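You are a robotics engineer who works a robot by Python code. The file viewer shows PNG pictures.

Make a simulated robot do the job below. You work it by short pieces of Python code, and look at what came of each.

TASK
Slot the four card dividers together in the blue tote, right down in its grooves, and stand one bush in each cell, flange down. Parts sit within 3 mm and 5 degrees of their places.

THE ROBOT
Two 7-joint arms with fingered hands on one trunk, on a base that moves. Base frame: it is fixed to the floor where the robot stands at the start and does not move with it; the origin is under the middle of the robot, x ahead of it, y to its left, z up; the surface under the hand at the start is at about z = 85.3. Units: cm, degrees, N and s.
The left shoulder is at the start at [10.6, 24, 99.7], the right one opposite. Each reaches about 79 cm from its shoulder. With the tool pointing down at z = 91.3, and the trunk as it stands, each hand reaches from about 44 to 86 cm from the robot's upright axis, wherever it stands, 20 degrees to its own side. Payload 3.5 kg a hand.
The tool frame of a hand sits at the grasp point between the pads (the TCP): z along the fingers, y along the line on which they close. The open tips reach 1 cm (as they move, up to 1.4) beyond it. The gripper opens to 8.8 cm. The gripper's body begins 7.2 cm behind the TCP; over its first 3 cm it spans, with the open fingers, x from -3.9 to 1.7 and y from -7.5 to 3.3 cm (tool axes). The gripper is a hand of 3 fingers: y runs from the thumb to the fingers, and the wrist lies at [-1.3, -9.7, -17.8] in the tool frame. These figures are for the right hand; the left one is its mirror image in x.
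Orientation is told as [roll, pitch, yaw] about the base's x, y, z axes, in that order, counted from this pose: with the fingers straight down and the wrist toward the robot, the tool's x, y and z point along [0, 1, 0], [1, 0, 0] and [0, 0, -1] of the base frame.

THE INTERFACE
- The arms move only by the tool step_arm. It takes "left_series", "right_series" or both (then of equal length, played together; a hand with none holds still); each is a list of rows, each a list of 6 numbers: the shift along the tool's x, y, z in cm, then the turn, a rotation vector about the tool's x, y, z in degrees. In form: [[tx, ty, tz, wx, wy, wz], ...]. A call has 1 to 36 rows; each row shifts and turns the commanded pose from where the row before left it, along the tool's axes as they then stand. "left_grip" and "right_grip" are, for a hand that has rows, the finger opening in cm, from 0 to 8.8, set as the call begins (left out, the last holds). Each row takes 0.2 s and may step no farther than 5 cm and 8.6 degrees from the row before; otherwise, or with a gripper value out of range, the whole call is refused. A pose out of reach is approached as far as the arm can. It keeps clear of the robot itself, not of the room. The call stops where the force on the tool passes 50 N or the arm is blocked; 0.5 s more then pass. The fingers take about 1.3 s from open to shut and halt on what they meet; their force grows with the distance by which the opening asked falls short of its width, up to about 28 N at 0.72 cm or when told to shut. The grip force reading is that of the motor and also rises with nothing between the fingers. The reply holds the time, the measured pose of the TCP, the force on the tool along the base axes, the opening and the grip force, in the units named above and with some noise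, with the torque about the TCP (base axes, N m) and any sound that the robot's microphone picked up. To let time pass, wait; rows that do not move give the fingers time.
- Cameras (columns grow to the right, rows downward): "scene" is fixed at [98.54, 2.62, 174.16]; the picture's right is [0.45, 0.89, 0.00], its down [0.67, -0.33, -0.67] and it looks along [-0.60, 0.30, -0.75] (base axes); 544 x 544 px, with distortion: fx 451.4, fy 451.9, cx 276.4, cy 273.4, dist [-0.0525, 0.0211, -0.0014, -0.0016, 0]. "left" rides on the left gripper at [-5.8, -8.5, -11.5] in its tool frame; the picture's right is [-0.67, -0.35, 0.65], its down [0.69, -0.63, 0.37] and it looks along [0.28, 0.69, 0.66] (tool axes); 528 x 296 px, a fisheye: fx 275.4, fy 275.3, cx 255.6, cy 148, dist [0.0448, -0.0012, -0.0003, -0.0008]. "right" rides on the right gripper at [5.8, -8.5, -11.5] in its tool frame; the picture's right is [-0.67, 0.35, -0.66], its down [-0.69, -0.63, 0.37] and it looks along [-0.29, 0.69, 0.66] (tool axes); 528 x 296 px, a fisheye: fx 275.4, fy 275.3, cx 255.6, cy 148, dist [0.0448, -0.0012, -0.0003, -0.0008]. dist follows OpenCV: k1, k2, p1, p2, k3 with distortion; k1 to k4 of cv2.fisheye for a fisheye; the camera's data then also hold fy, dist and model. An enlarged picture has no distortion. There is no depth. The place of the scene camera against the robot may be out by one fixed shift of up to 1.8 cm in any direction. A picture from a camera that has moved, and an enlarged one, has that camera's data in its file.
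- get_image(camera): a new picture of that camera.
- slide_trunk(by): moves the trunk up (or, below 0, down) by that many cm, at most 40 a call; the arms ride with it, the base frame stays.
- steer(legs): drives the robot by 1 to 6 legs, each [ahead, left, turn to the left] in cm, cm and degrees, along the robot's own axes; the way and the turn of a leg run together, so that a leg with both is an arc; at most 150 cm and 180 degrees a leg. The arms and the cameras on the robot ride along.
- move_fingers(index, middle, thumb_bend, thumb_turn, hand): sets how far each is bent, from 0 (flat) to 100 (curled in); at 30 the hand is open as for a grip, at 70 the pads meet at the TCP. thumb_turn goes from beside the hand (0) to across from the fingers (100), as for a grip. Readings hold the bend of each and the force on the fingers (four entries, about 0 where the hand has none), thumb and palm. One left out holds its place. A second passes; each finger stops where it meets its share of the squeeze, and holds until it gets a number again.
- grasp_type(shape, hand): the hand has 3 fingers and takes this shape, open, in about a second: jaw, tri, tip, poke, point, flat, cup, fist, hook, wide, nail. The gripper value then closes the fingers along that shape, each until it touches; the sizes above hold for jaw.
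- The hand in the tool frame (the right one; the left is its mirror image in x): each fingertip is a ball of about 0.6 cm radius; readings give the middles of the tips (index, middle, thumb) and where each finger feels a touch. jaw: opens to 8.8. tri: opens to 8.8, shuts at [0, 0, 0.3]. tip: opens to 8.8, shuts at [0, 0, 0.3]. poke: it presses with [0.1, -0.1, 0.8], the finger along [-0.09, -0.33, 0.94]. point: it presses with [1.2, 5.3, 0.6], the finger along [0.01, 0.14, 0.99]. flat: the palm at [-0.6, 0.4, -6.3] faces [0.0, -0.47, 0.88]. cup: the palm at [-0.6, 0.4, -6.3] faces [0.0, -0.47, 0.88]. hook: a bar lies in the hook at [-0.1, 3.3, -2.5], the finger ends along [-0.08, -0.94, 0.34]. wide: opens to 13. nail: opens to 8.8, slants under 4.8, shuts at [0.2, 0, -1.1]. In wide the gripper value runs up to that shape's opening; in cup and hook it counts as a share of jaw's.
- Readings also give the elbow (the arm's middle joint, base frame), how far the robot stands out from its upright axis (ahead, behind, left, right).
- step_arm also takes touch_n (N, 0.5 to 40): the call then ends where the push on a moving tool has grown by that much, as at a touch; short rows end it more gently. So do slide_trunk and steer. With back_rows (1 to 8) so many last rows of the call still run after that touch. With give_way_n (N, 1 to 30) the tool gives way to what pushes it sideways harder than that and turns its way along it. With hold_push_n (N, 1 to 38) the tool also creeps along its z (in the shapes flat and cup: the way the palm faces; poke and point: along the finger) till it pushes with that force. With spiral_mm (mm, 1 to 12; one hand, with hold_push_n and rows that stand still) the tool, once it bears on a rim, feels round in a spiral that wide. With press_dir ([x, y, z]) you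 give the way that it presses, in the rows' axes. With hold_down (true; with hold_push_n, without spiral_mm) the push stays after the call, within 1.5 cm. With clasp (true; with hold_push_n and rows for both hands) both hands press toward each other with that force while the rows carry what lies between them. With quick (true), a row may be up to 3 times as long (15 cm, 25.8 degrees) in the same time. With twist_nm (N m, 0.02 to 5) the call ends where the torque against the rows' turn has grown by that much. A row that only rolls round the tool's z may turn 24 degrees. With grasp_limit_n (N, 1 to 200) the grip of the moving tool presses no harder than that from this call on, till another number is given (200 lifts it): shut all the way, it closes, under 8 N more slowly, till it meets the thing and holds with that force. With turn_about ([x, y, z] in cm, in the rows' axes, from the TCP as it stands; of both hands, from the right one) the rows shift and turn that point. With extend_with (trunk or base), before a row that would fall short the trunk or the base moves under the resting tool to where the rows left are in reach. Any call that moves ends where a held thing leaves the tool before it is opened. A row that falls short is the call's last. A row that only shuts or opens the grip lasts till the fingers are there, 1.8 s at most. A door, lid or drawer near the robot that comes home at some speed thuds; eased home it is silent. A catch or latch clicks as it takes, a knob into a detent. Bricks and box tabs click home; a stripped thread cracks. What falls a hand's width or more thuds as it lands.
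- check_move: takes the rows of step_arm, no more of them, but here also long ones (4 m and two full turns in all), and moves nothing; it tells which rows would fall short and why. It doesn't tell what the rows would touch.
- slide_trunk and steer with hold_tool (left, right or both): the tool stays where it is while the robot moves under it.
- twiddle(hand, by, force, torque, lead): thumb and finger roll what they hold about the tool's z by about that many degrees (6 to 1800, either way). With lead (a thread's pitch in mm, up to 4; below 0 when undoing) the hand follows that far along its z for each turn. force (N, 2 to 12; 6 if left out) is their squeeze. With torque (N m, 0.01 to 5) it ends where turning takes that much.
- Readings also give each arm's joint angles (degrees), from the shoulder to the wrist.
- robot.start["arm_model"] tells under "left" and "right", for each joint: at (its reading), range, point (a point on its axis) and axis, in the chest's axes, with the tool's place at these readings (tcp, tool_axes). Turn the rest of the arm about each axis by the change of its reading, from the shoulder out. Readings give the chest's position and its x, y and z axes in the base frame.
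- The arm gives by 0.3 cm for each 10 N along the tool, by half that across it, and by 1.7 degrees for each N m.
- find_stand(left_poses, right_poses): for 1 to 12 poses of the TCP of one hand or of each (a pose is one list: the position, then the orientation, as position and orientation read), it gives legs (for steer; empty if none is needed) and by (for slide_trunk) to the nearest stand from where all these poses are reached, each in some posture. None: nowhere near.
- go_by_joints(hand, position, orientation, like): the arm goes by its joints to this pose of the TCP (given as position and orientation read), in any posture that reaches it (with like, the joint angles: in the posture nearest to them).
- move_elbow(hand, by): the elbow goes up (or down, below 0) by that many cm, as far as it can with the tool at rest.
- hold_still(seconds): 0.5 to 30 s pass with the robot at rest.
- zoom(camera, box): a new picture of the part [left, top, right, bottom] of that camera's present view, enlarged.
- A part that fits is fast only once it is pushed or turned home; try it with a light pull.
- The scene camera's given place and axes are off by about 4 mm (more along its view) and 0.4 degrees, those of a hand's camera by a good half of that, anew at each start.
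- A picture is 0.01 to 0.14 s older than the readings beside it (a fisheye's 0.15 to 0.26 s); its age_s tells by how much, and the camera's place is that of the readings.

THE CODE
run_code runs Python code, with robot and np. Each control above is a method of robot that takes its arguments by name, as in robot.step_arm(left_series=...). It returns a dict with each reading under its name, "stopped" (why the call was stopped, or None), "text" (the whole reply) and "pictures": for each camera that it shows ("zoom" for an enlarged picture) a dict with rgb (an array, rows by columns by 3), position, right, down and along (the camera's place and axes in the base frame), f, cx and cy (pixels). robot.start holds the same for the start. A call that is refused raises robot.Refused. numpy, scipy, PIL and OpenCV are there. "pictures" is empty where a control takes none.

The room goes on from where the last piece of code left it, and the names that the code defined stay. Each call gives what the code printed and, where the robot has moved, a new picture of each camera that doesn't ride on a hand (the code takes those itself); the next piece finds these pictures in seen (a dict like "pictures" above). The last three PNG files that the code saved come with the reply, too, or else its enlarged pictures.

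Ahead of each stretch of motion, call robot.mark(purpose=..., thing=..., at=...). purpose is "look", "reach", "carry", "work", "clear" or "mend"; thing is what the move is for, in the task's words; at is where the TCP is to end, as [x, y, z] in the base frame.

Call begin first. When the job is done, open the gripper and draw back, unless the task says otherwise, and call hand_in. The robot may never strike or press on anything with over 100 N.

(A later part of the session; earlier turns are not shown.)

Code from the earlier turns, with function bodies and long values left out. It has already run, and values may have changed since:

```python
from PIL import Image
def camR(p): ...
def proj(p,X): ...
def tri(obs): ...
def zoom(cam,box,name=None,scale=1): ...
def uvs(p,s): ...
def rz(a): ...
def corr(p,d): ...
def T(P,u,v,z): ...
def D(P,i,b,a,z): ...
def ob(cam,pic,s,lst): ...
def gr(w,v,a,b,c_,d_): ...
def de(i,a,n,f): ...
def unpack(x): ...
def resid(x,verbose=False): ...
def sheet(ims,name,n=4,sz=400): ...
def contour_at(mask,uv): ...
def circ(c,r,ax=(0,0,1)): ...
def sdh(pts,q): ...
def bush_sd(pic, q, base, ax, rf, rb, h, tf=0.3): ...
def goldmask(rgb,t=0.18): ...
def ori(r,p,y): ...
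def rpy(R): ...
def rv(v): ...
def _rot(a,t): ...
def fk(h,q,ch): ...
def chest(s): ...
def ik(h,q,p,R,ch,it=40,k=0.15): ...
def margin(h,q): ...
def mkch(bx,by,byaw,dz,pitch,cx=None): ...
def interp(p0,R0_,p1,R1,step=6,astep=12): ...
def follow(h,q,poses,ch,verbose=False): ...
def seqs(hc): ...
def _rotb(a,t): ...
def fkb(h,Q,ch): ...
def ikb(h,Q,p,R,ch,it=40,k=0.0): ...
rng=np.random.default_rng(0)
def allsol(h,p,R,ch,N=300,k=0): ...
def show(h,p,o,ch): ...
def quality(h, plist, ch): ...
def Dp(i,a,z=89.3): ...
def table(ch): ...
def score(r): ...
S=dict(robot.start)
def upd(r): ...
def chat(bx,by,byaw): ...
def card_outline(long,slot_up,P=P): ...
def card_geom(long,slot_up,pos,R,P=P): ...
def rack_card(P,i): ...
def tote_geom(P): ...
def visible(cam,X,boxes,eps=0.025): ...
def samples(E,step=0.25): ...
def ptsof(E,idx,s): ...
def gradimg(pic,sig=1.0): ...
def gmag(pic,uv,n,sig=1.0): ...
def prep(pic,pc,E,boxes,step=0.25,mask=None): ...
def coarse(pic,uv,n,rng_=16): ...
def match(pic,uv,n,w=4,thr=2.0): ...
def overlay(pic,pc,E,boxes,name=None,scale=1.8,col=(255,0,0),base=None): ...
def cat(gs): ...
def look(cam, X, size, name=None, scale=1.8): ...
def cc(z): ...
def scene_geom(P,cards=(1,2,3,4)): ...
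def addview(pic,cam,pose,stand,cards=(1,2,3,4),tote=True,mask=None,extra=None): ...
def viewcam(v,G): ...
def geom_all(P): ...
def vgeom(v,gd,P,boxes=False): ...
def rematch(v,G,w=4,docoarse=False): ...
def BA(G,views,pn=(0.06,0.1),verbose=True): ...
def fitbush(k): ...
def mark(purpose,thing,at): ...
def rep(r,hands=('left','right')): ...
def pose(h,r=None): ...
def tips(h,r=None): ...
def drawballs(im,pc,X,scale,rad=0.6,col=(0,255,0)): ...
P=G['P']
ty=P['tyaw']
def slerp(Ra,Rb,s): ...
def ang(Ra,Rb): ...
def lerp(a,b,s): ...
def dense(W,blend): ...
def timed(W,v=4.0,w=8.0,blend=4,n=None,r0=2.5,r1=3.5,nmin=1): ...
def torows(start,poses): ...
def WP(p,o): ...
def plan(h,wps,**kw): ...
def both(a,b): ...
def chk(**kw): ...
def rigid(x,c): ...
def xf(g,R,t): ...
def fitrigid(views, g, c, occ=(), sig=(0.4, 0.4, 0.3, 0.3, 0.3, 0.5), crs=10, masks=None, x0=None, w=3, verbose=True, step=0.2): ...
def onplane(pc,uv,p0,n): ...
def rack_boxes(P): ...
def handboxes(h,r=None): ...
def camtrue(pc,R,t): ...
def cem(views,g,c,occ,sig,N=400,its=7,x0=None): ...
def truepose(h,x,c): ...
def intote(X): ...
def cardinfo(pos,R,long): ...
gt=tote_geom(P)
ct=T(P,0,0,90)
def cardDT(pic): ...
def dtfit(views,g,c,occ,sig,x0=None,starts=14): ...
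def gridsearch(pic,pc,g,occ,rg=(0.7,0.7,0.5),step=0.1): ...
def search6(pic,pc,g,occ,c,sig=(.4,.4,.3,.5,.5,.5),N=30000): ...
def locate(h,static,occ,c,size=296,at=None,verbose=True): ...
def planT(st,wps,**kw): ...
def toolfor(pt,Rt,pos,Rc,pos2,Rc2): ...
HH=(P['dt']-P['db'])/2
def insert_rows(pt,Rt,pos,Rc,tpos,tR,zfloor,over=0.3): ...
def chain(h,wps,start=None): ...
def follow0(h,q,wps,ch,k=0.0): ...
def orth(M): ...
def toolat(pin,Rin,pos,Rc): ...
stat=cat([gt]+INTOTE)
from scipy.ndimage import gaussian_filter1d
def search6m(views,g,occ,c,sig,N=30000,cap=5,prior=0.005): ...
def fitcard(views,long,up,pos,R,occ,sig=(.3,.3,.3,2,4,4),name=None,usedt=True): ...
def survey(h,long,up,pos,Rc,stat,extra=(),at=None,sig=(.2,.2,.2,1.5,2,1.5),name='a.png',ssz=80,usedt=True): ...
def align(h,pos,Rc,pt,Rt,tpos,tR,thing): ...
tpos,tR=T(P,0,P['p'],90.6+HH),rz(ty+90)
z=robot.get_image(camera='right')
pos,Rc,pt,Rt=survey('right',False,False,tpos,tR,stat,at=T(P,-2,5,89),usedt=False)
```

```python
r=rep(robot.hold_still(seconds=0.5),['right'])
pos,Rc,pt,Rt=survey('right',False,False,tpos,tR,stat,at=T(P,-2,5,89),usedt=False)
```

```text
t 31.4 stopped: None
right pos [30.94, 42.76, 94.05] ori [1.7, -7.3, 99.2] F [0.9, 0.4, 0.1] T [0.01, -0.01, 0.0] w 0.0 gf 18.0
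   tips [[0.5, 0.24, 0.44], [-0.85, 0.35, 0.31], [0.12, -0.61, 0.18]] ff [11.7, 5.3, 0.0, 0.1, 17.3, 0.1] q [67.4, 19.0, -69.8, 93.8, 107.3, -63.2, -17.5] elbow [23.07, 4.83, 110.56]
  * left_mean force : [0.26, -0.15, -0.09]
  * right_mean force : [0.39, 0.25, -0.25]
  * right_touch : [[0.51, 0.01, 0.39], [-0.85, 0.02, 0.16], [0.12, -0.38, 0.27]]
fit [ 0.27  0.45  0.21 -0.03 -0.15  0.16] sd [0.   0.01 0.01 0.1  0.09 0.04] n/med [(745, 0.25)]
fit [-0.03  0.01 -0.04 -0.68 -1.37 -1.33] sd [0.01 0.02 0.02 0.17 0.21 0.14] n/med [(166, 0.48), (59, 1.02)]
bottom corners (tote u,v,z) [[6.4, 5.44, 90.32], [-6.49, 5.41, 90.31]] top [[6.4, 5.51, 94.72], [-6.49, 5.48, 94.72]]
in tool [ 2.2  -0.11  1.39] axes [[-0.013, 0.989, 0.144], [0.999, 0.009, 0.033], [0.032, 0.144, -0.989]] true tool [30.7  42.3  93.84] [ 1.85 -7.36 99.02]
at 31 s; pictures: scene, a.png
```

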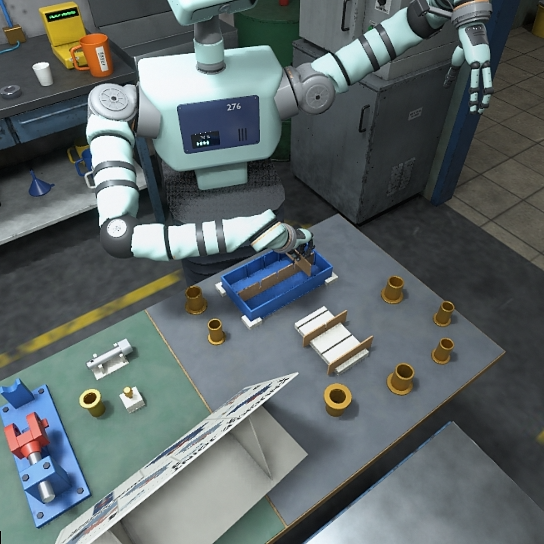

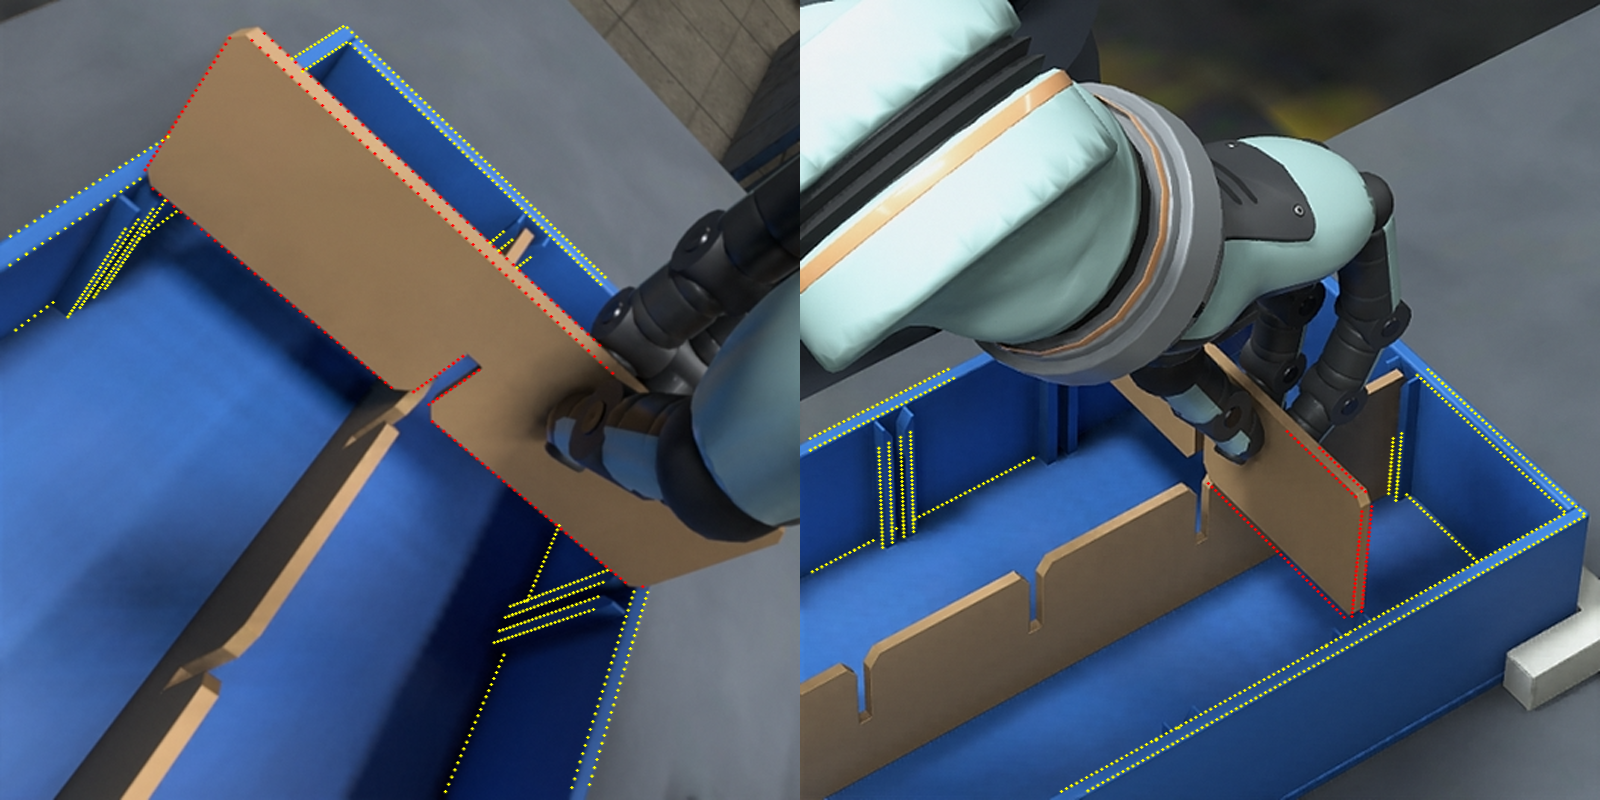

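```python
def inliers(views,g,occ):
    tot=[]
    for pic,pc in views:
        idx,s,uv,n=prep(pic,pc,g[0],list(g[1])+list(occ),0.2)
        if len(uv)<5: continue
        m,ok=match(pic,uv,n,3); d=np.abs(((m-uv)*n).sum(1)); tot.append(np.where(ok,np.exp(-0.5*(d/0.8)**2),0))
    return np.concatenate(tot).mean(),[float(t.mean().round(2)) for t in tot]
def fitcard(views,long,up,pos,R,occ,sig=(.3,.3,.3,2,4,4),name=None,usedt=True,starts=10):
    pos=np.array(pos,float); G_=lambda c:card_geom(long,up,*c)
    def step(c,x): Rr,t=rigid(x,c[0]); return (Rr@c[0]+t,Rr@c[1])
    def icp(c):
        for w in(6,2): c=step(c,fitrigid(views,G_(c),c[0],occ,sig=np.array(sig)*3,crs=0,w=w,verbose=False))
        return c
    c0=(pos,R); cands=[c0]
    if usedt: cands.append(step(c0,dtfit(views,G_(c0),pos,occ,sig)))
    cands+=[step(c,search6m(views,G_(c),occ,c[0],np.minimum([.25,.25,.25,3,3,3],np.array(sig)*1.5))) for c in list(cands)]
    out=[icp(c) for c in cands]; sc=[inliers(views,G_(c),occ)[0] for c in out]
    for k in range(starts):
        if max(sc)>0.85: break
        c=icp(step(out[int(np.argmax(sc))],rng.normal(size=6)*[.15,.15,.15,1.5,1.5,1.5])); out.append(c); sc.append(inliers(views,G_(c),occ)[0])
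    pos,R=out[int(np.argmax(sc))]; g2=G_((pos,R)); print('scores',np.round(sc,2),inliers(views,g2,occ)[1])
    if name:
        ims=[]
        for pic,pc in views:
            s_=800/pic['rgb'].shape[0]; im=overlay(pic,pc,g2[0],list(g2[1])+list(occ),scale=s_); overlay(pic,pc,gt[0],list(g2[1])+list(occ)+list(gt[1]),scale=s_,col=(255,255,0),base=im); ims.append(im)
        Image.fromarray(np.concatenate(ims,1)).save(name)
    return pos,R
def handboxes(h,r=None):
    p,R=pose(h,r); p=p-OFF[h]; sg=1 if h=='right' else -1; t=np.array((r or S)[h+'_fingertips']); yf=t[:2,1].mean(); yt=t[2,1]
    b=[([-0.2*sg,yf+0.9,-0.3],[1.45,1.4,1.2]),([-0.2*sg,max(yf+2.2,3.1),-4.5],[1.7,1.3,3.2]),([0,yt-0.3,-0.7],[0.8,0.9,1.6]),([0,min(yt-0.8,-2.2),-4.6],[1.4,1.6,2.4]),([-1.1*sg,-2,-10],[2.8,5.5,3.2]),([-1.3*sg,-8,-15.5],[4.2,5,4])]
    return [(p+R@np.array(c),R,np.array(hh)) for c,hh in b]
OFF={'left':np.array([.2,.4,.1]),'right':np.array([.25,.45,.15])}
Rin=orth(np.array([[-0.02,0.991,0.131],[0.999,0.015,0.033],[0.031,0.132,-0.991]]).T)
pos,Rc,pt,Rt=survey('right',False,False,pt+Rt@[2.06,-0.27,1.15],Rt@Rin,stat,at=T(P,-2,5,89),usedt=False)
```

```text
fit [ 0.27  0.45  0.21 -0.01 -0.16  0.16] sd [0.   0.01 0.01 0.1  0.09 0.04] n/med [(719, 0.26)]
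scores [0.66 0.66 0.67 0.31 0.67 0.66 0.67 0.67 0.48 0.67 0.66 0.42] [0.64, 0.71]
bottom corners (tote u,v,z) [[6.42, 5.47, 90.44], [-6.47, 5.4, 90.34]] top [[6.38, 5.49, 94.84], [-6.5, 5.42, 94.75]]
in tool [ 2.2  -0.12  1.31] axes [[-0.01, 0.991, 0.132], [0.999, 0.004, 0.041], [0.04, 0.132, -0.99]] true tool [30.7  42.3  93.83] [ 1.85 -7.34 99.02]
at 31 s; pictures: a.png
```

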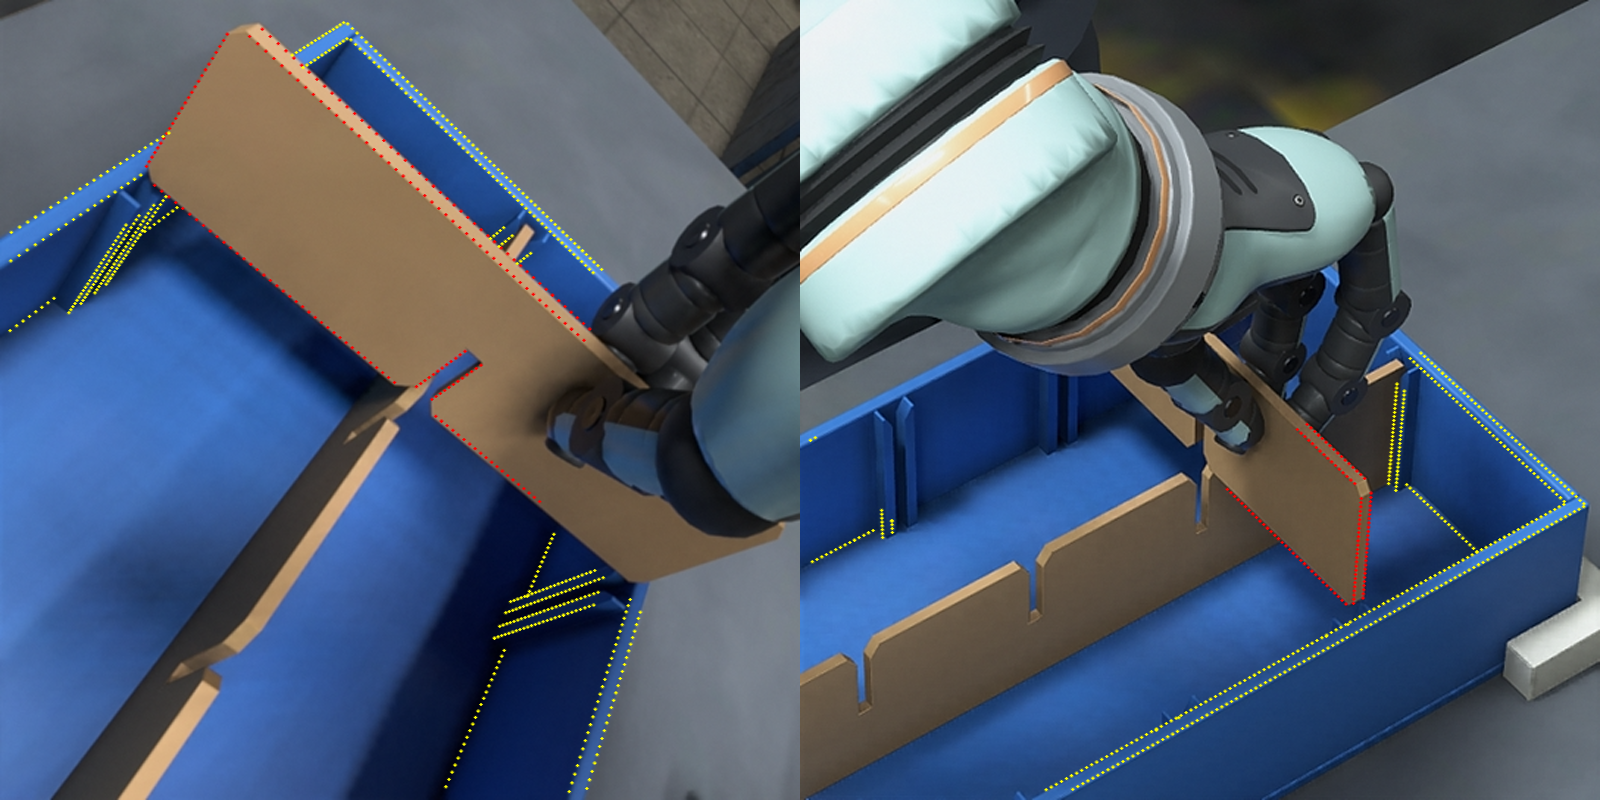

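```python
def insert(h,pos,Rc,pt,Rt,tpos,tR,thing='short card divider',touch=7):
    rows=insert_rows(pt,Rt,pos,Rc,tpos,tR,P['fl']); assert chk(**{h+'_series':rows}); z0=pose(h)[0][2]
    mark('work',thing,pose(h)[0]-[0,0,pos[2]-HH-P['fl']])
    r=rep(robot.step_arm(**{h+'_series':rows},touch_n=touch),[h]); dz=r[h+'_position'][2]-z0; print('went',round(dz,2),'of',round(pos[2]-HH-P['fl'],2))
    return np.r_[tpos[:2],max(pos[2]+dz,P['fl']+HH)]
pos=insert('right',pos,Rc,pt,Rt,T(P,-0.02,P['p']-0.01,0),tR)
pos,Rc,pt,Rt=survey('right',False,False,pos,tR,stat,at=T(P,-2,5,89),usedt=False,sig=(.1,.1,.2,1,1,1))
```

```text
t 33.4 stopped: stopped in row 7 (right hand): the force on the tool changed by as much as was asked; the commanded pose now lies on the row's line, as far along as the tool got
right pos [31.01, 42.6, 92.28] ori [2.3, -7.6, 99.1] F [2.6, 1.4, 0.6] T [0.05, 0.08, -0.02] w 0.0 gf 17.8
   tips [[0.5, 0.24, 0.44], [-0.89, 0.43, 0.23], [0.08, -0.58, 0.19]] ff [13.0, 5.3, 0.1, 0.1, 17.4, 0.1] q [65.3, 18.3, -70.2, 91.6, 107.3, -62.8, -20.4] elbow [22.49, 4.87, 109.92]
  * right_touch : [[0.5, -0.04, 0.28], [-0.78, -0.06, 0.26], [0.09, -0.33, 0.25]]
  * right joints allow a turn about the tool's z of : [130.0, -220.0]
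  * stopped in row 7 (right hand) : the force on the tool changed by as much as was asked; the commanded pose now lies on the row's line, as far along as the tool got
went -1.77 of 4.78
fit [ 0.14  0.31  0.13  0.04 -0.16  0.02] sd [0.   0.01 0.01 0.09 0.08 0.04] n/med [(633, 0.25)]
scores [0.35 0.72 0.72 0.72 0.72 0.72 0.59 0.5  0.72 0.64 0.62 0.72] [0.83, 0.47]
bottom corners (tote u,v,z) [[6.12, 5.27, 87.91], [-6.59, 5.18, 90.1]] top [[6.86, 5.35, 92.25], [-5.84, 5.26, 94.44]]
in tool [ 2.19 -0.22  1.04] axes [[-0.008, 0.989, 0.15], [0.992, 0.027, -0.125], [-0.128, 0.148, -0.981]] true tool [30.88 42.29 92.14] [ 2.46 -7.59 99.06]
at 33 s; pictures: scene, a.png
```

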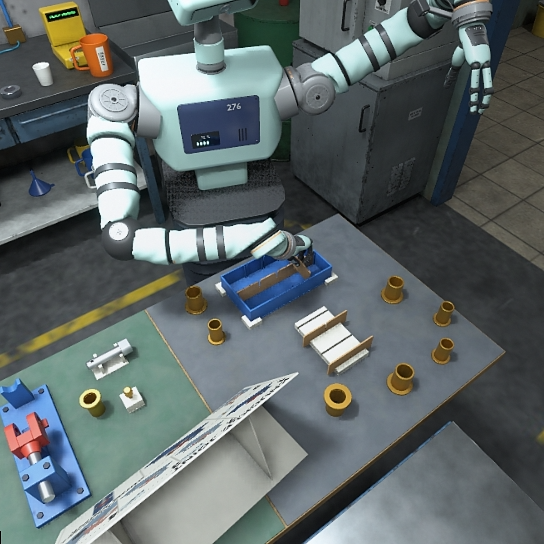

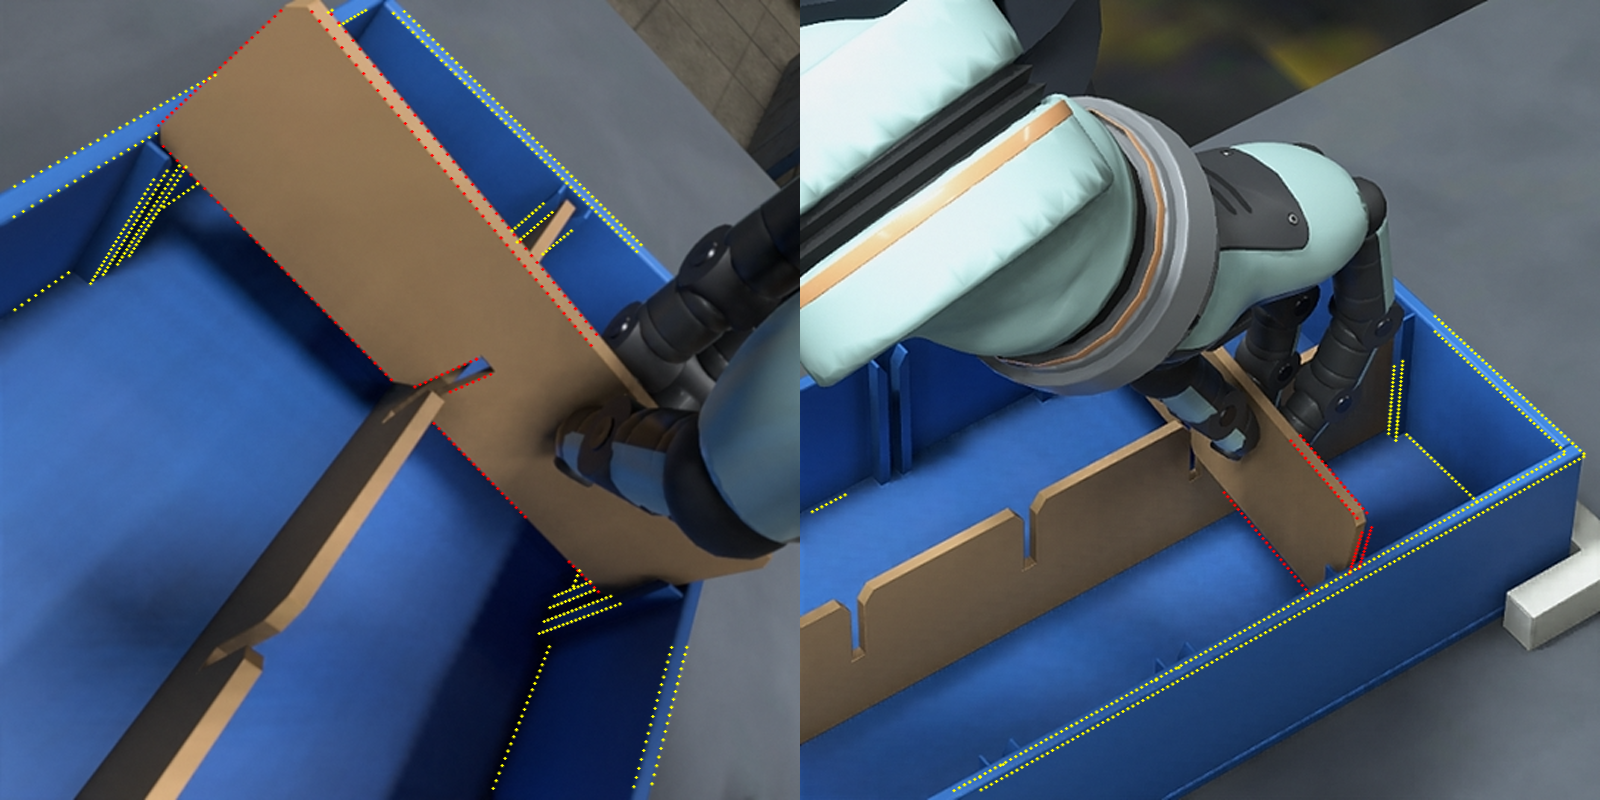

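```python
PLACED={'long':(True,True,[-0.02,-0.02],0)}
def placed_geom(): return [card_geom(l,u,T(P,uv[0],uv[1],P['fl']+HH),rz(P['tyaw']+a)) for l,u,uv,a in PLACED.values()]
def retote(occ=(),verbose=True):
    global gt,stat,ty,ct
    zs=look('scene',[T(P,0,0,88.5)],125); oc=list(occ)+sum([g[1] for g in placed_geom()],[])
    x=fitrigid([(zs,cc(zs))],tote_geom(P),T(P,0,0,90),oc,sig=(.3,.3,.003,.01,.01,.8),crs=5,verbose=verbose,w=2)
    P['tx']+=x[0]; P['ty']+=x[1]; P['tyaw']+=x[5]; ty=P['tyaw']; gt=tote_geom(P); stat=cat([gt]+placed_geom()); ct=T(P,0,0,90)
P_rack=dict(P)
retote(handboxes('right')+card_geom(False,False,pos,Rc)[1])
pos,Rc,pt,Rt=survey('right',False,False,pos,Rc,stat,at=T(P,-2,5,89),usedt=False,sig=(.1,.1,.2,1,1,1))
look('right',[T(P,-6.5,5.3,90)],60,'b.png'); look('scene',[T(P,6.5,5.3,90)],36,'c.png',1.6);
```

```text
fit [-0.13  0.02  0.   -0.    0.   -0.01] sd [0.01 0.01 0.   0.01 0.01 0.04] n/med [(661, 0.25)]
fit [ 0.27  0.29  0.13  0.05 -0.13  0.02] sd [0.   0.01 0.01 0.09 0.08 0.04] n/med [(658, 0.25)]
scores [0.77 0.77 0.78 0.78 0.77 0.43 0.52 0.59 0.77 0.43 0.77 0.77] [0.81, 0.69]
bottom corners (tote u,v,z) [[6.15, 5.19, 88.01], [-6.58, 5.22, 90.06]] top [[6.85, 5.27, 92.35], [-5.88, 5.3, 94.41]]
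in tool [ 2.2  -0.24  1.01] axes [[-0.018, 0.989, 0.15], [0.993, 0.035, -0.114], [-0.118, 0.147, -0.982]] true tool [30.75 42.31 92.14] [ 2.44 -7.57 99.06]
at 33 s; pictures: a.png, b.png, c.png
```

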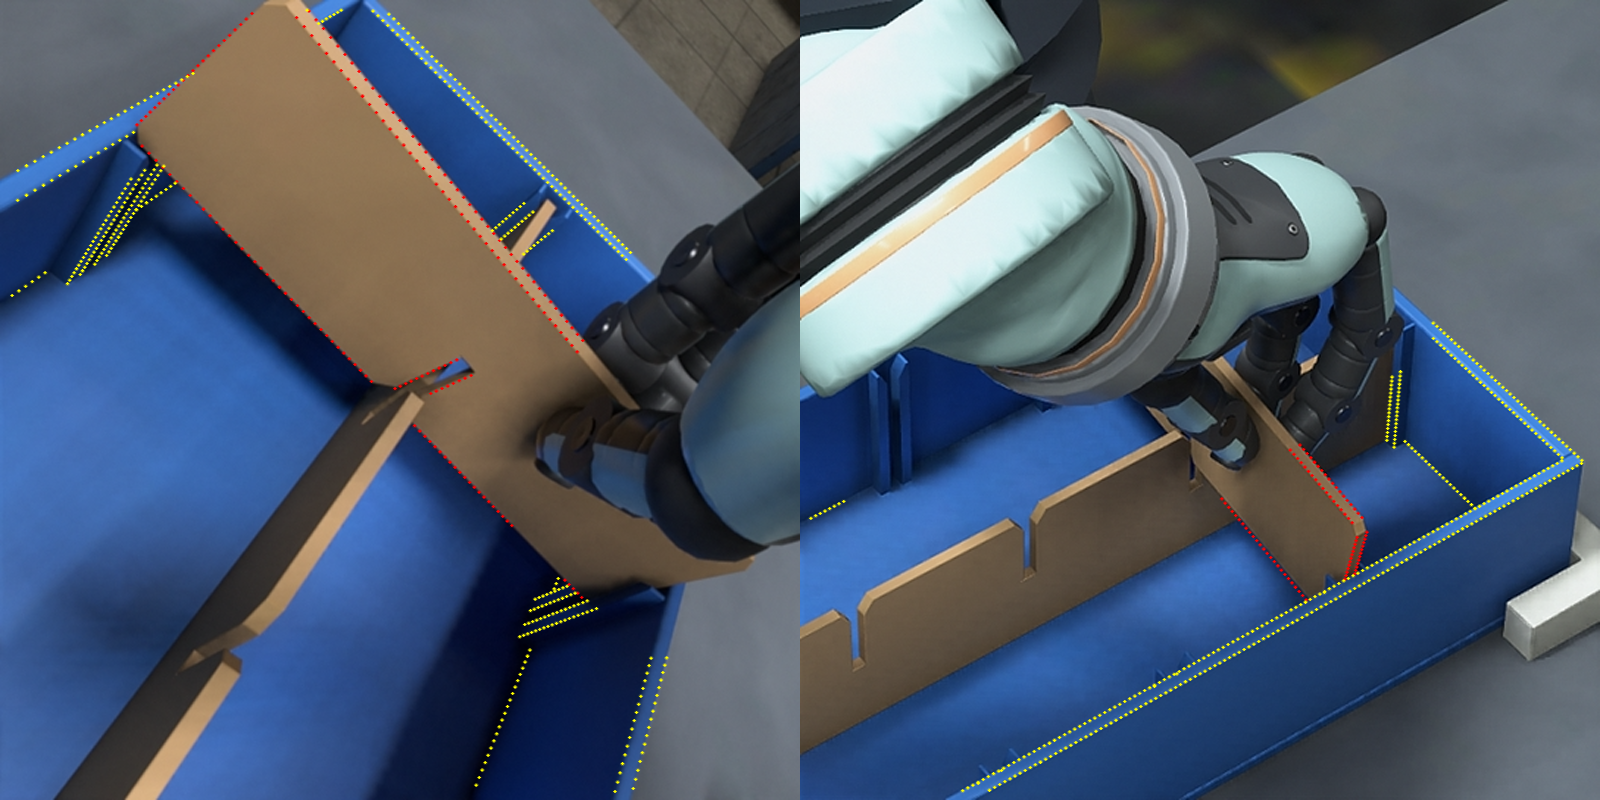

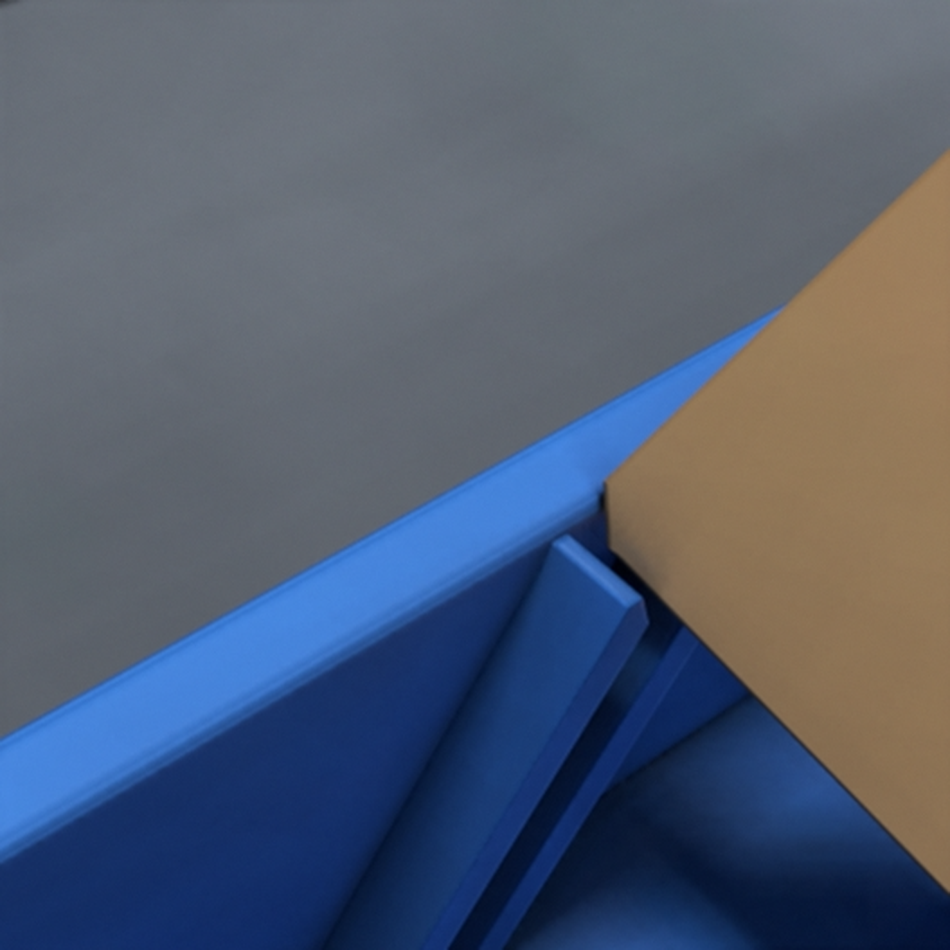

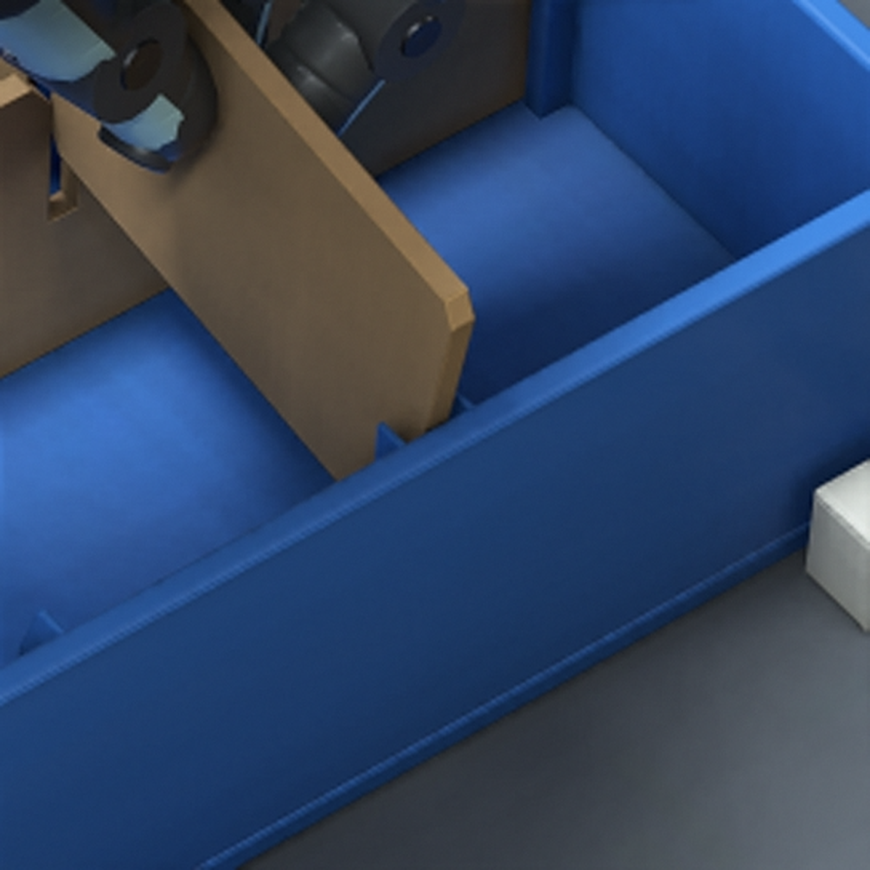

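```python
def cardpose(v,theta,ucorner,zcorner,end=-1,yaw=90):
    # short card across the tote, tipped by theta (far end lower if >0), with the bottom corner at the end 'end' (-1 near, +1 far) at ucorner, zcorner
    R=rz(ty)@rv([0,theta,0]); loc=np.array([end*P['hs'],0,-HH]); return T(P,ucorner,v,zcorner)-R@loc,R@rz(yaw)
w=[toolfor(pt,Rt,pos,Rc,*cardpose(5.28,5.5,-6.5,90.2)),toolfor(pt,Rt,pos,Rc,*cardpose(5.28,2.5,-6.36,90.28))]
rows=planT((pt,Rt),w,v=0.5,w=2.5,r0=1.5,r1=1.5,blend=0.5)+[[0.]*6]; print(len(rows),chk(right_series=rows))
mark('mend','short card divider',w[-1][0])
r=rep(robot.step_arm(right_series=rows),['right'])
pos,Rc=cardpose(5.28,2.5,-6.36,90.28)
retote(handboxes('right')+card_geom(False,False,pos,Rc)[1])
pos,Rc,pt,Rt=survey('right',False,False,pos,Rc,stat,at=T(P,-2,5,89),usedt=True,sig=(.2,.2,.3,3,2,1))
look('right',[T(P,-6.5,5.3,90)],60,'b.png');
```

```text
6 True
t 35.2 stopped: None
right pos [30.81, 42.53, 93.39] ori [-4.7, -8.7, 100.0] F [-1.5, 0.5, -0.7] T [0.01, 0.03, 0.01] w 0.0 gf 17.9
   tips [[0.5, 0.24, 0.44], [-0.89, 0.43, 0.23], [0.08, -0.58, 0.19]] ff [12.5, 5.1, 0.0, 0.1, 17.4, 0.0] q [64.5, 20.8, -69.8, 98.4, 98.7, -59.2, -18.4] elbow [22.14, 3.51, 109.57]
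  * right_touch : [[0.58, 0.0, 0.28], [-0.78, -0.03, 0.37], [0.21, -0.26, 0.17]]
  * right joints allow a turn about the tool's z of : [110.0, -220.0]
fit [ 0.06 -0.01  0.   -0.    0.   -0.2 ] sd [0.01 0.01 0.   0.01 0.01 0.04] n/med [(729, 0.25)]
fit [ 0.22  0.37  0.13 -0.05 -0.05  0.21] sd [0.   0.01 0.01 0.1  0.08 0.04] n/med [(735, 0.26)]
scores [0.47 0.81 0.81 0.81 0.82 0.81 0.81 0.81 0.36 0.81 0.81 0.54 0.6  0.47] [0.82, 0.82]
bottom corners (tote u,v,z) [[6.53, 5.25, 89.95], [-6.36, 5.23, 89.58]] top [[6.4, 5.26, 94.35], [-6.48, 5.24, 93.99]]
in tool [ 2.22 -0.17  1.11] axes [[-0.014, 0.988, 0.157], [0.999, 0.022, -0.049], [-0.052, 0.156, -0.986]] true tool [30.62 42.15 93.27] [-4.66 -8.76 99.78]
at 35 s; pictures: scene, a.png, b.png
```

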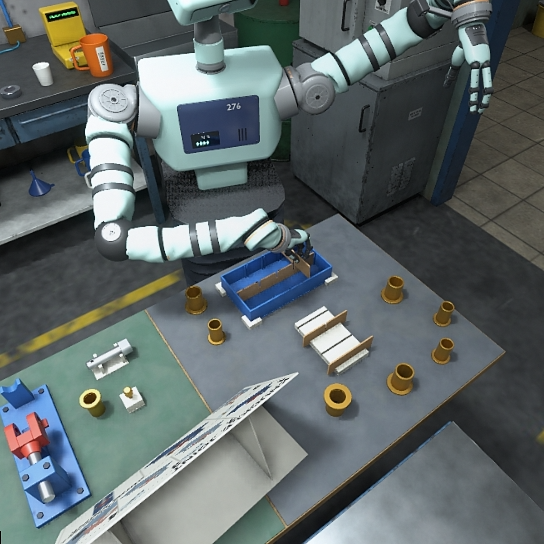

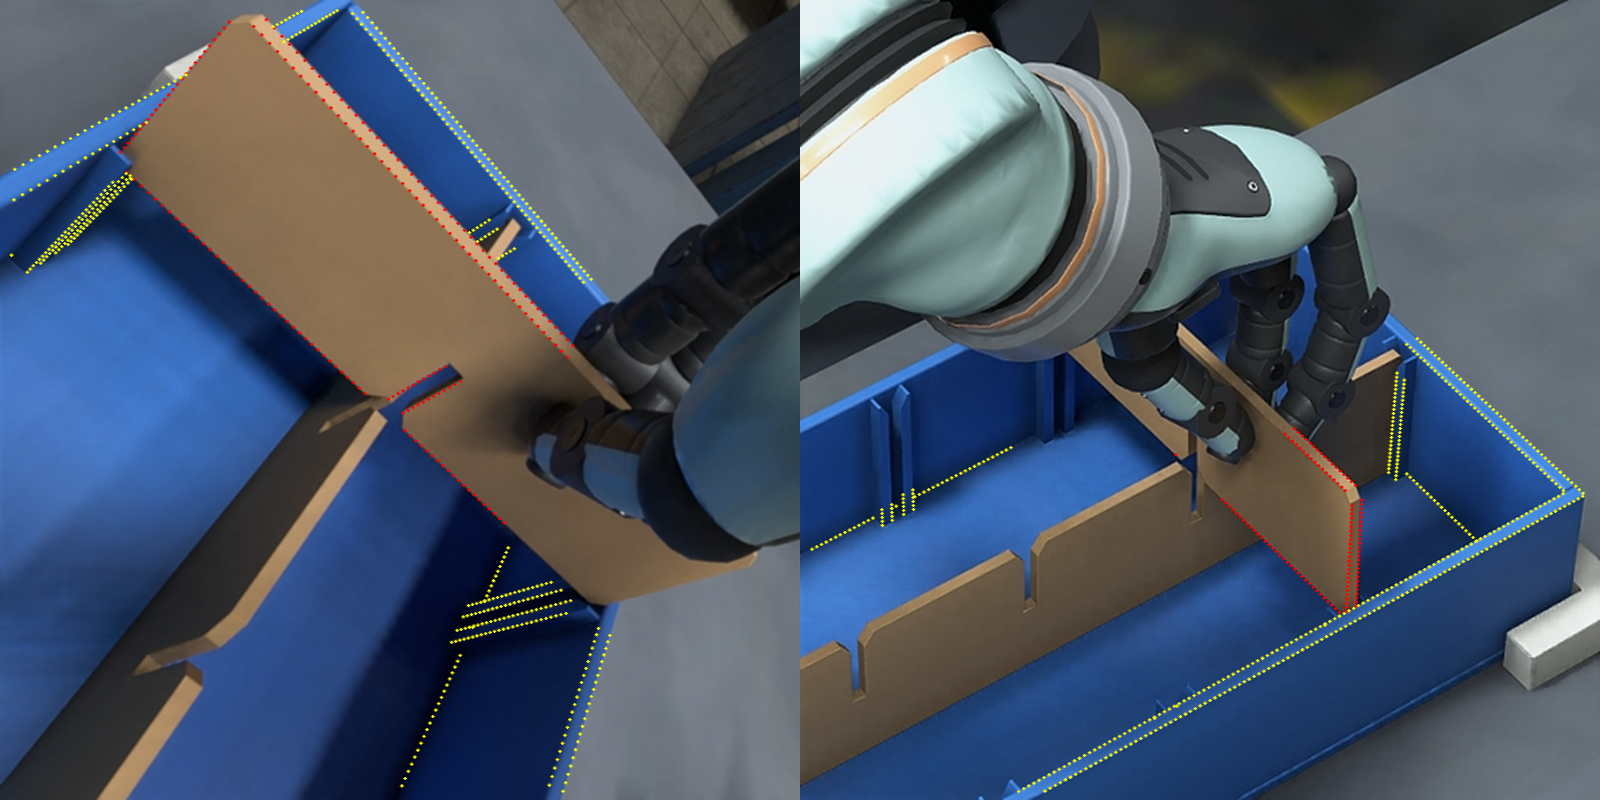

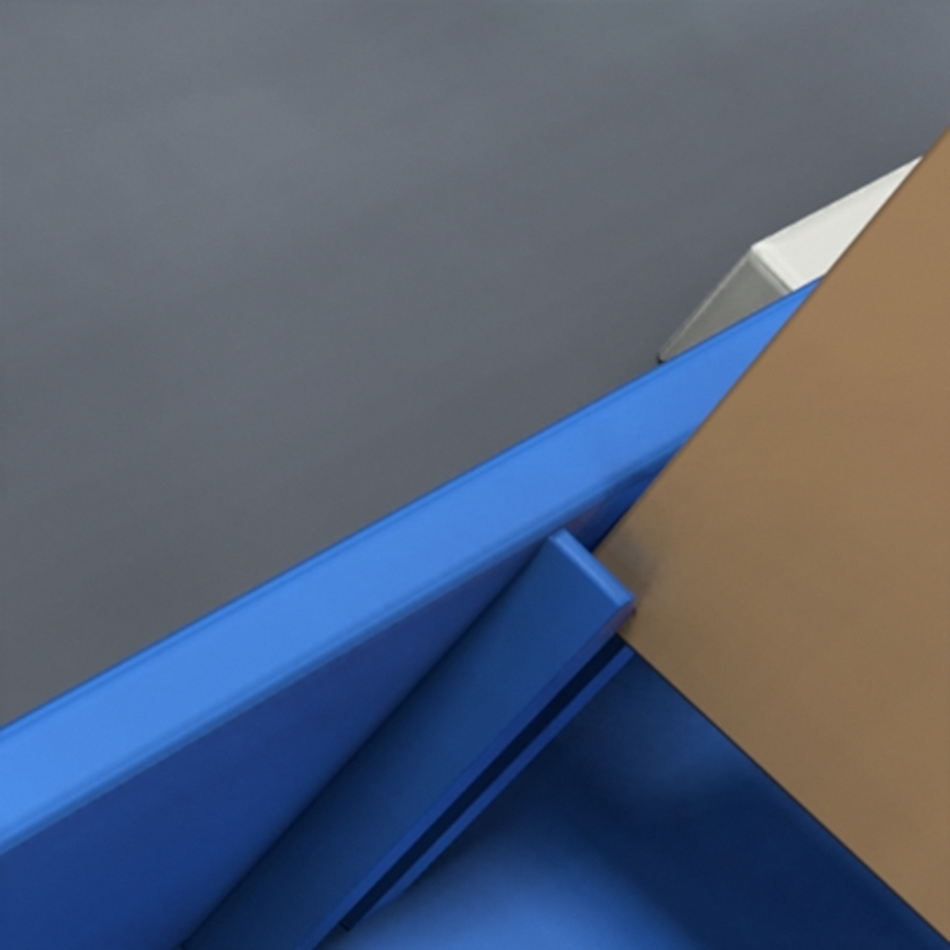

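```python
pos=insert('right',pos,Rc,pt,Rt,T(P,0.0,5.27,0),rz(ty+90))
retote(handboxes('right')+card_geom(False,False,pos,rz(ty+90))[1])
pos,Rc,pt,Rt=survey('right',False,False,pos,rz(ty+90),stat,at=T(P,-2,5,89),usedt=False,sig=(.1,.1,.2,1,1,1))
```

```text
t 38.5 stopped: stopped in row 13 (right hand): the force on the tool changed by as much as was asked; the commanded pose now lies on the row's line, as far along as the tool got
right pos [30.93, 42.63, 89.25] ori [-3.2, -8.7, 99.7] F [-0.6, 0.9, 2.8] T [0.0, 0.04, 0.0] w 0.0 gf 18.2
   tips [[0.5, 0.24, 0.44], [-0.99, 0.3, 0.27], [0.08, -0.58, 0.19]] ff [12.2, 5.3, 0.0, 0.0, 17.3, 0.1] q [60.4, 18.5, -71.3, 92.8, 98.5, -57.6, -24.6] elbow [20.97, 4.42, 107.4]
  * right_touch : [[0.52, -0.01, 0.33], [-0.81, -0.05, 0.13], [0.12, -0.27, 0.26]]
  * right joints allow a turn about the tool's z of : [100.0, -220.0]
  * stopped in row 13 (right hand) : the force on the tool changed by as much as was asked; the commanded pose now lies on the row's line, as far along as the tool got
went -4.14 of 4.16
fit [-0.02 -0.    0.   -0.    0.    0.02] sd [0.01 0.01 0.   0.01 0.01 0.04] n/med [(622, 0.25)]
fit [ 0.21  0.22  0.21 -0.17  0.16  0.07] sd [0.   0.01 0.01 0.07 0.07 0.03] n/med [(643, 0.26)]
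scores [0.9 0.9] [0.89, 0.94]
bottom corners (tote u,v,z) [[6.43, 5.31, 85.55], [-6.46, 5.22, 85.68]] top [[6.47, 5.34, 89.95], [-6.41, 5.26, 90.09]]
in tool [ 2.38 -0.37  1.06] axes [[-0.01, 0.987, 0.162], [0.998, 0.021, -0.066], [-0.069, 0.161, -0.984]] true tool [30.73 42.41 89.06] [-3.39 -8.84 99.66]
at 38 s; pictures: scene, a.png
```

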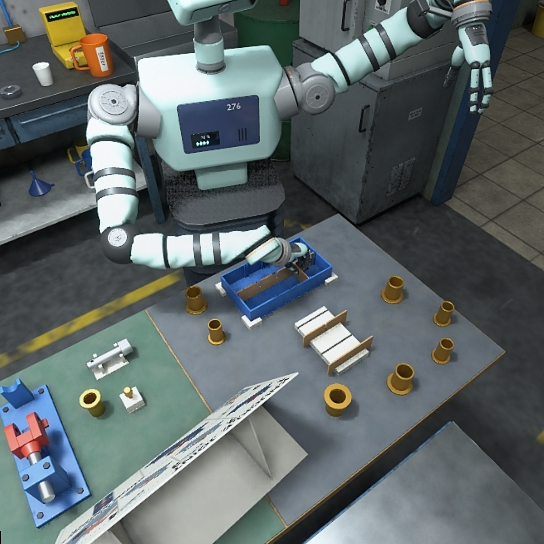

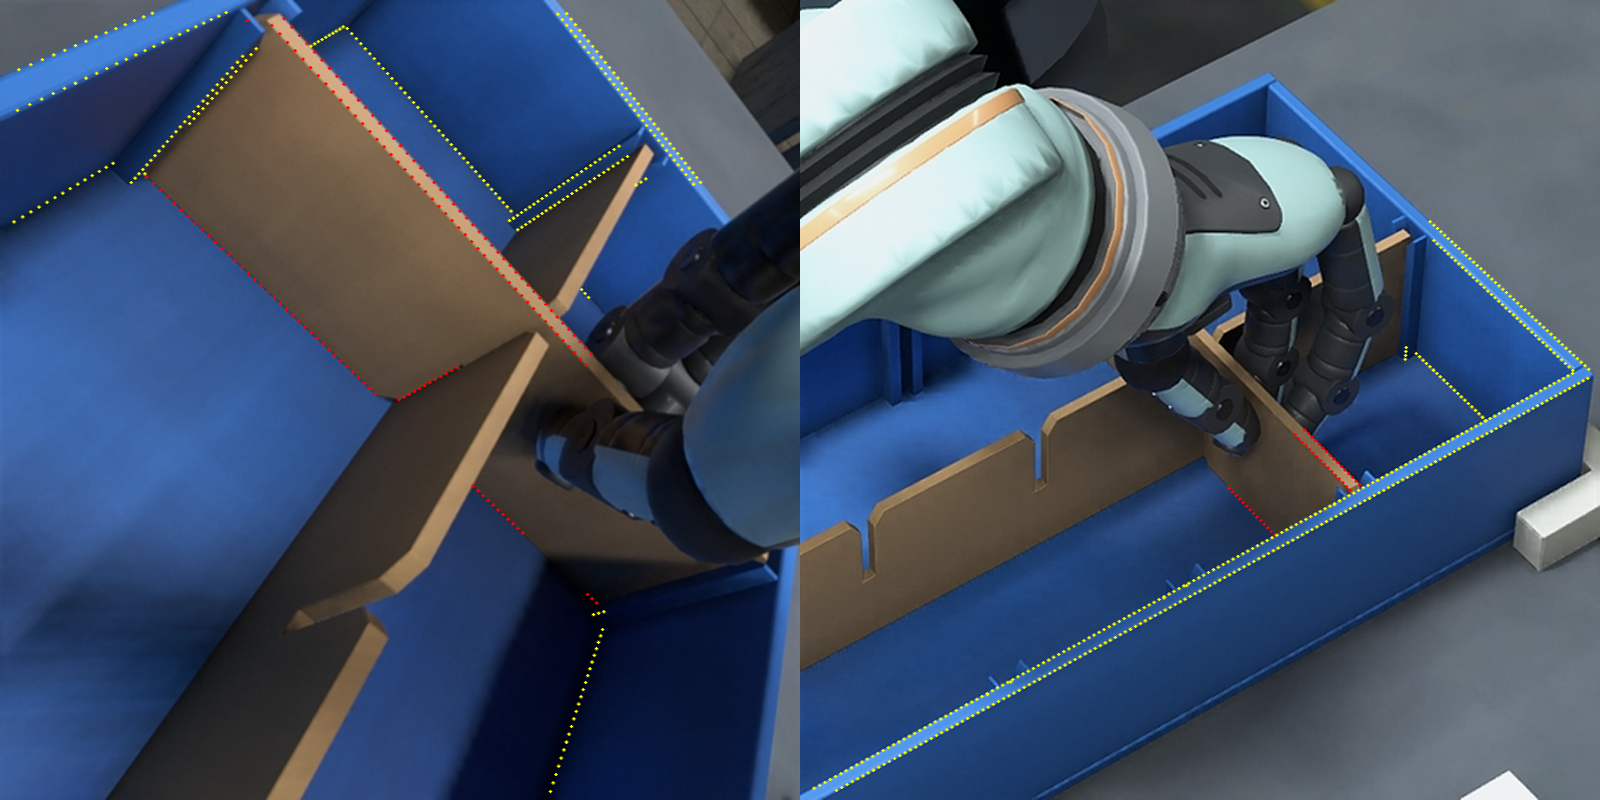

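```python
PLACED['D1']=(False,False,[0,5.29],90); stat=cat([gt]+placed_geom())
HC=np.array([47,35,106.]); HY=0
p,R=pose('right')
wr=[(p+[0,0,5],R),([45,16,106],(90,0,HY))]
q=follow0('right',S['right_joint angles'],wr+[(HC+[0,-1.5,0],(90,0,HY)),(T(P,2.3,0,96),(0,-7,98)),(T(P,2.3,0,89),(0,-7,98))],chest(S))
pl=D(P,4,0.2,2.4,99); ql,e,a=ik('left',[62,42,-70,80,60,-72,85],pl,ori(0,0,8.4),chest(S),k=0); print(ql,e)
q0=np.array(S['left_joint angles'])
for s in np.linspace(0,1,6):
    p_,R_,pts,_=fk('left',q0+(ql-q0)*s,chest(S)); print(round(s,1),p_,'elbow',pts[3],'wrist',pts[5])
follow0('left',ql,[(D(P,4,0.2,2.4,89.3),(0,0,8.4)),(D(P,4,0.2,2.4,96),(0,0,8.4)),(T(P,2.4,-5.3,95),(0,-7,-81.6)),(T(P,2.4,-5.3,89.3),(0,-7,-81.6)),(T(P,2.4,-5.3,95),(0,-7,-81.6)),(D(P,2,0.2,2.8,95),(0,0,8.4)),(D(P,2,0.2,2.8,89.3),(0,0,8.4)),(D(P,2,0.2,2.8,96),(0,0,8.4)),(HC+[0,1.5,0],(-90,0,HY))],chest(S));
```

```text
[30.93 42.63 94.25] err 0.0 margin 42 elbow [ 22.   4. 110.] minz 109 q [ 66.  20. -69.  96. 102. -60. -19.]
[ 45.  16. 106.] err 0.0 margin 4 elbow [  8. -11. 107.] minz 106 q [ 38.  49. -40.  90. 160. -35.   6.]
[ 47.   33.5 106. ] err 0.0 margin 7 elbow [ 16.  -3. 106.] minz 106 q [ 50.  33. -57.  91. 146.  -7.   4.]
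[31.5  36.95 96.  ] err 0.0 margin 19 elbow [ 22.  -0. 114.] minz 106 q [ 70.  30. -71. 101. 112. -60. -21.]
[31.5  36.95 89.  ] err 0.0 margin 45 elbow [ 21.   1. 109.] minz 109 q [ 62.  27. -73.  94. 108. -57. -29.]
[ 69.42  49.82 -64.25  93.46  72.99 -96.91 109.65] 2.1316282072803006e-14
0.0 [ 42.42  67.9  135.34] elbow [ 12.49  83.87 137.68] wrist [ 33.14  71.15 153.09]
0.2 [ 47.06  73.67 126.88] elbow [ 14.68  86.26 131.03] wrist [ 38.12  76.95 144.8 ]
0.4 [ 51.58  72.73 116.74] elbow [ 18.96  85.75 124.8 ] wrist [ 43.88  75.98 135.23]
0.6 [ 55.29  65.73 107.83] elbow [ 24.46  82.29 120.18] wrist [ 48.65  68.29 126.83]
0.8 [ 57.27  55.01 101.84] elbow [ 29.96  76.27 117.89] wrist [ 50.22  56.11 120.83]
1.0 [57.19 43.15 99.  ] elbow [ 34.22  68.48 118.05] wrist [ 47.43  42.99 116.79]
[57.19 43.15 89.3 ] err 0.0 margin 52 elbow [ 33.  67. 113.] minz 113 q [ 62.  44. -68.  86.  59. -85. 108.]
[57.19 43.15 96.  ] err 0.0 margin 52 elbow [ 34.  68. 116.] minz 114 q [ 67.  48. -65.  92.  69. -94. 109.]
[32.36 31.72 95.  ] err 0.0 margin 18 elbow [ 32.  72. 116.] minz 116 q [ 63.  55. -75. 126.  67. -48.  35.]
[32.36 31.72 89.3 ] err 0.0 margin 21 elbow [ 31.  72. 112.] minz 112 q [ 56.  51. -77. 120.  59. -43.  31.]
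[32.36 31.72 95.  ] err 0.0 margin 18 elbow [ 32.  72. 116.] minz 114 q [ 63.  55. -75. 126.  67. -48.  35.]
[48.36 42.25 95.  ] err 0.0 margin 17 elbow [ 33.  70. 114.] minz 114 q [  61.   50.  -64.  112.   70. -110.  127.]
[48.36 42.25 89.3 ] err 0.0 margin 35 elbow [ 32.  70. 111.] minz 111 q [  56.   47.  -67.  106.   60. -102.  125.]
[48.36 42.25 96.  ] err 0.0 margin 32 elbow [ 33.  70. 115.] minz 112 q [  61.   50.  -63.  112.   72. -111.  128.]
[ 47.   36.5 106. ] err 0.0 margin 23 elbow [ 20.  77. 103.] minz 103 q [ 20.  48. -30. 114.  30. -10. 114.]
at 38 s; pictures: none, as the robot has not moved
```

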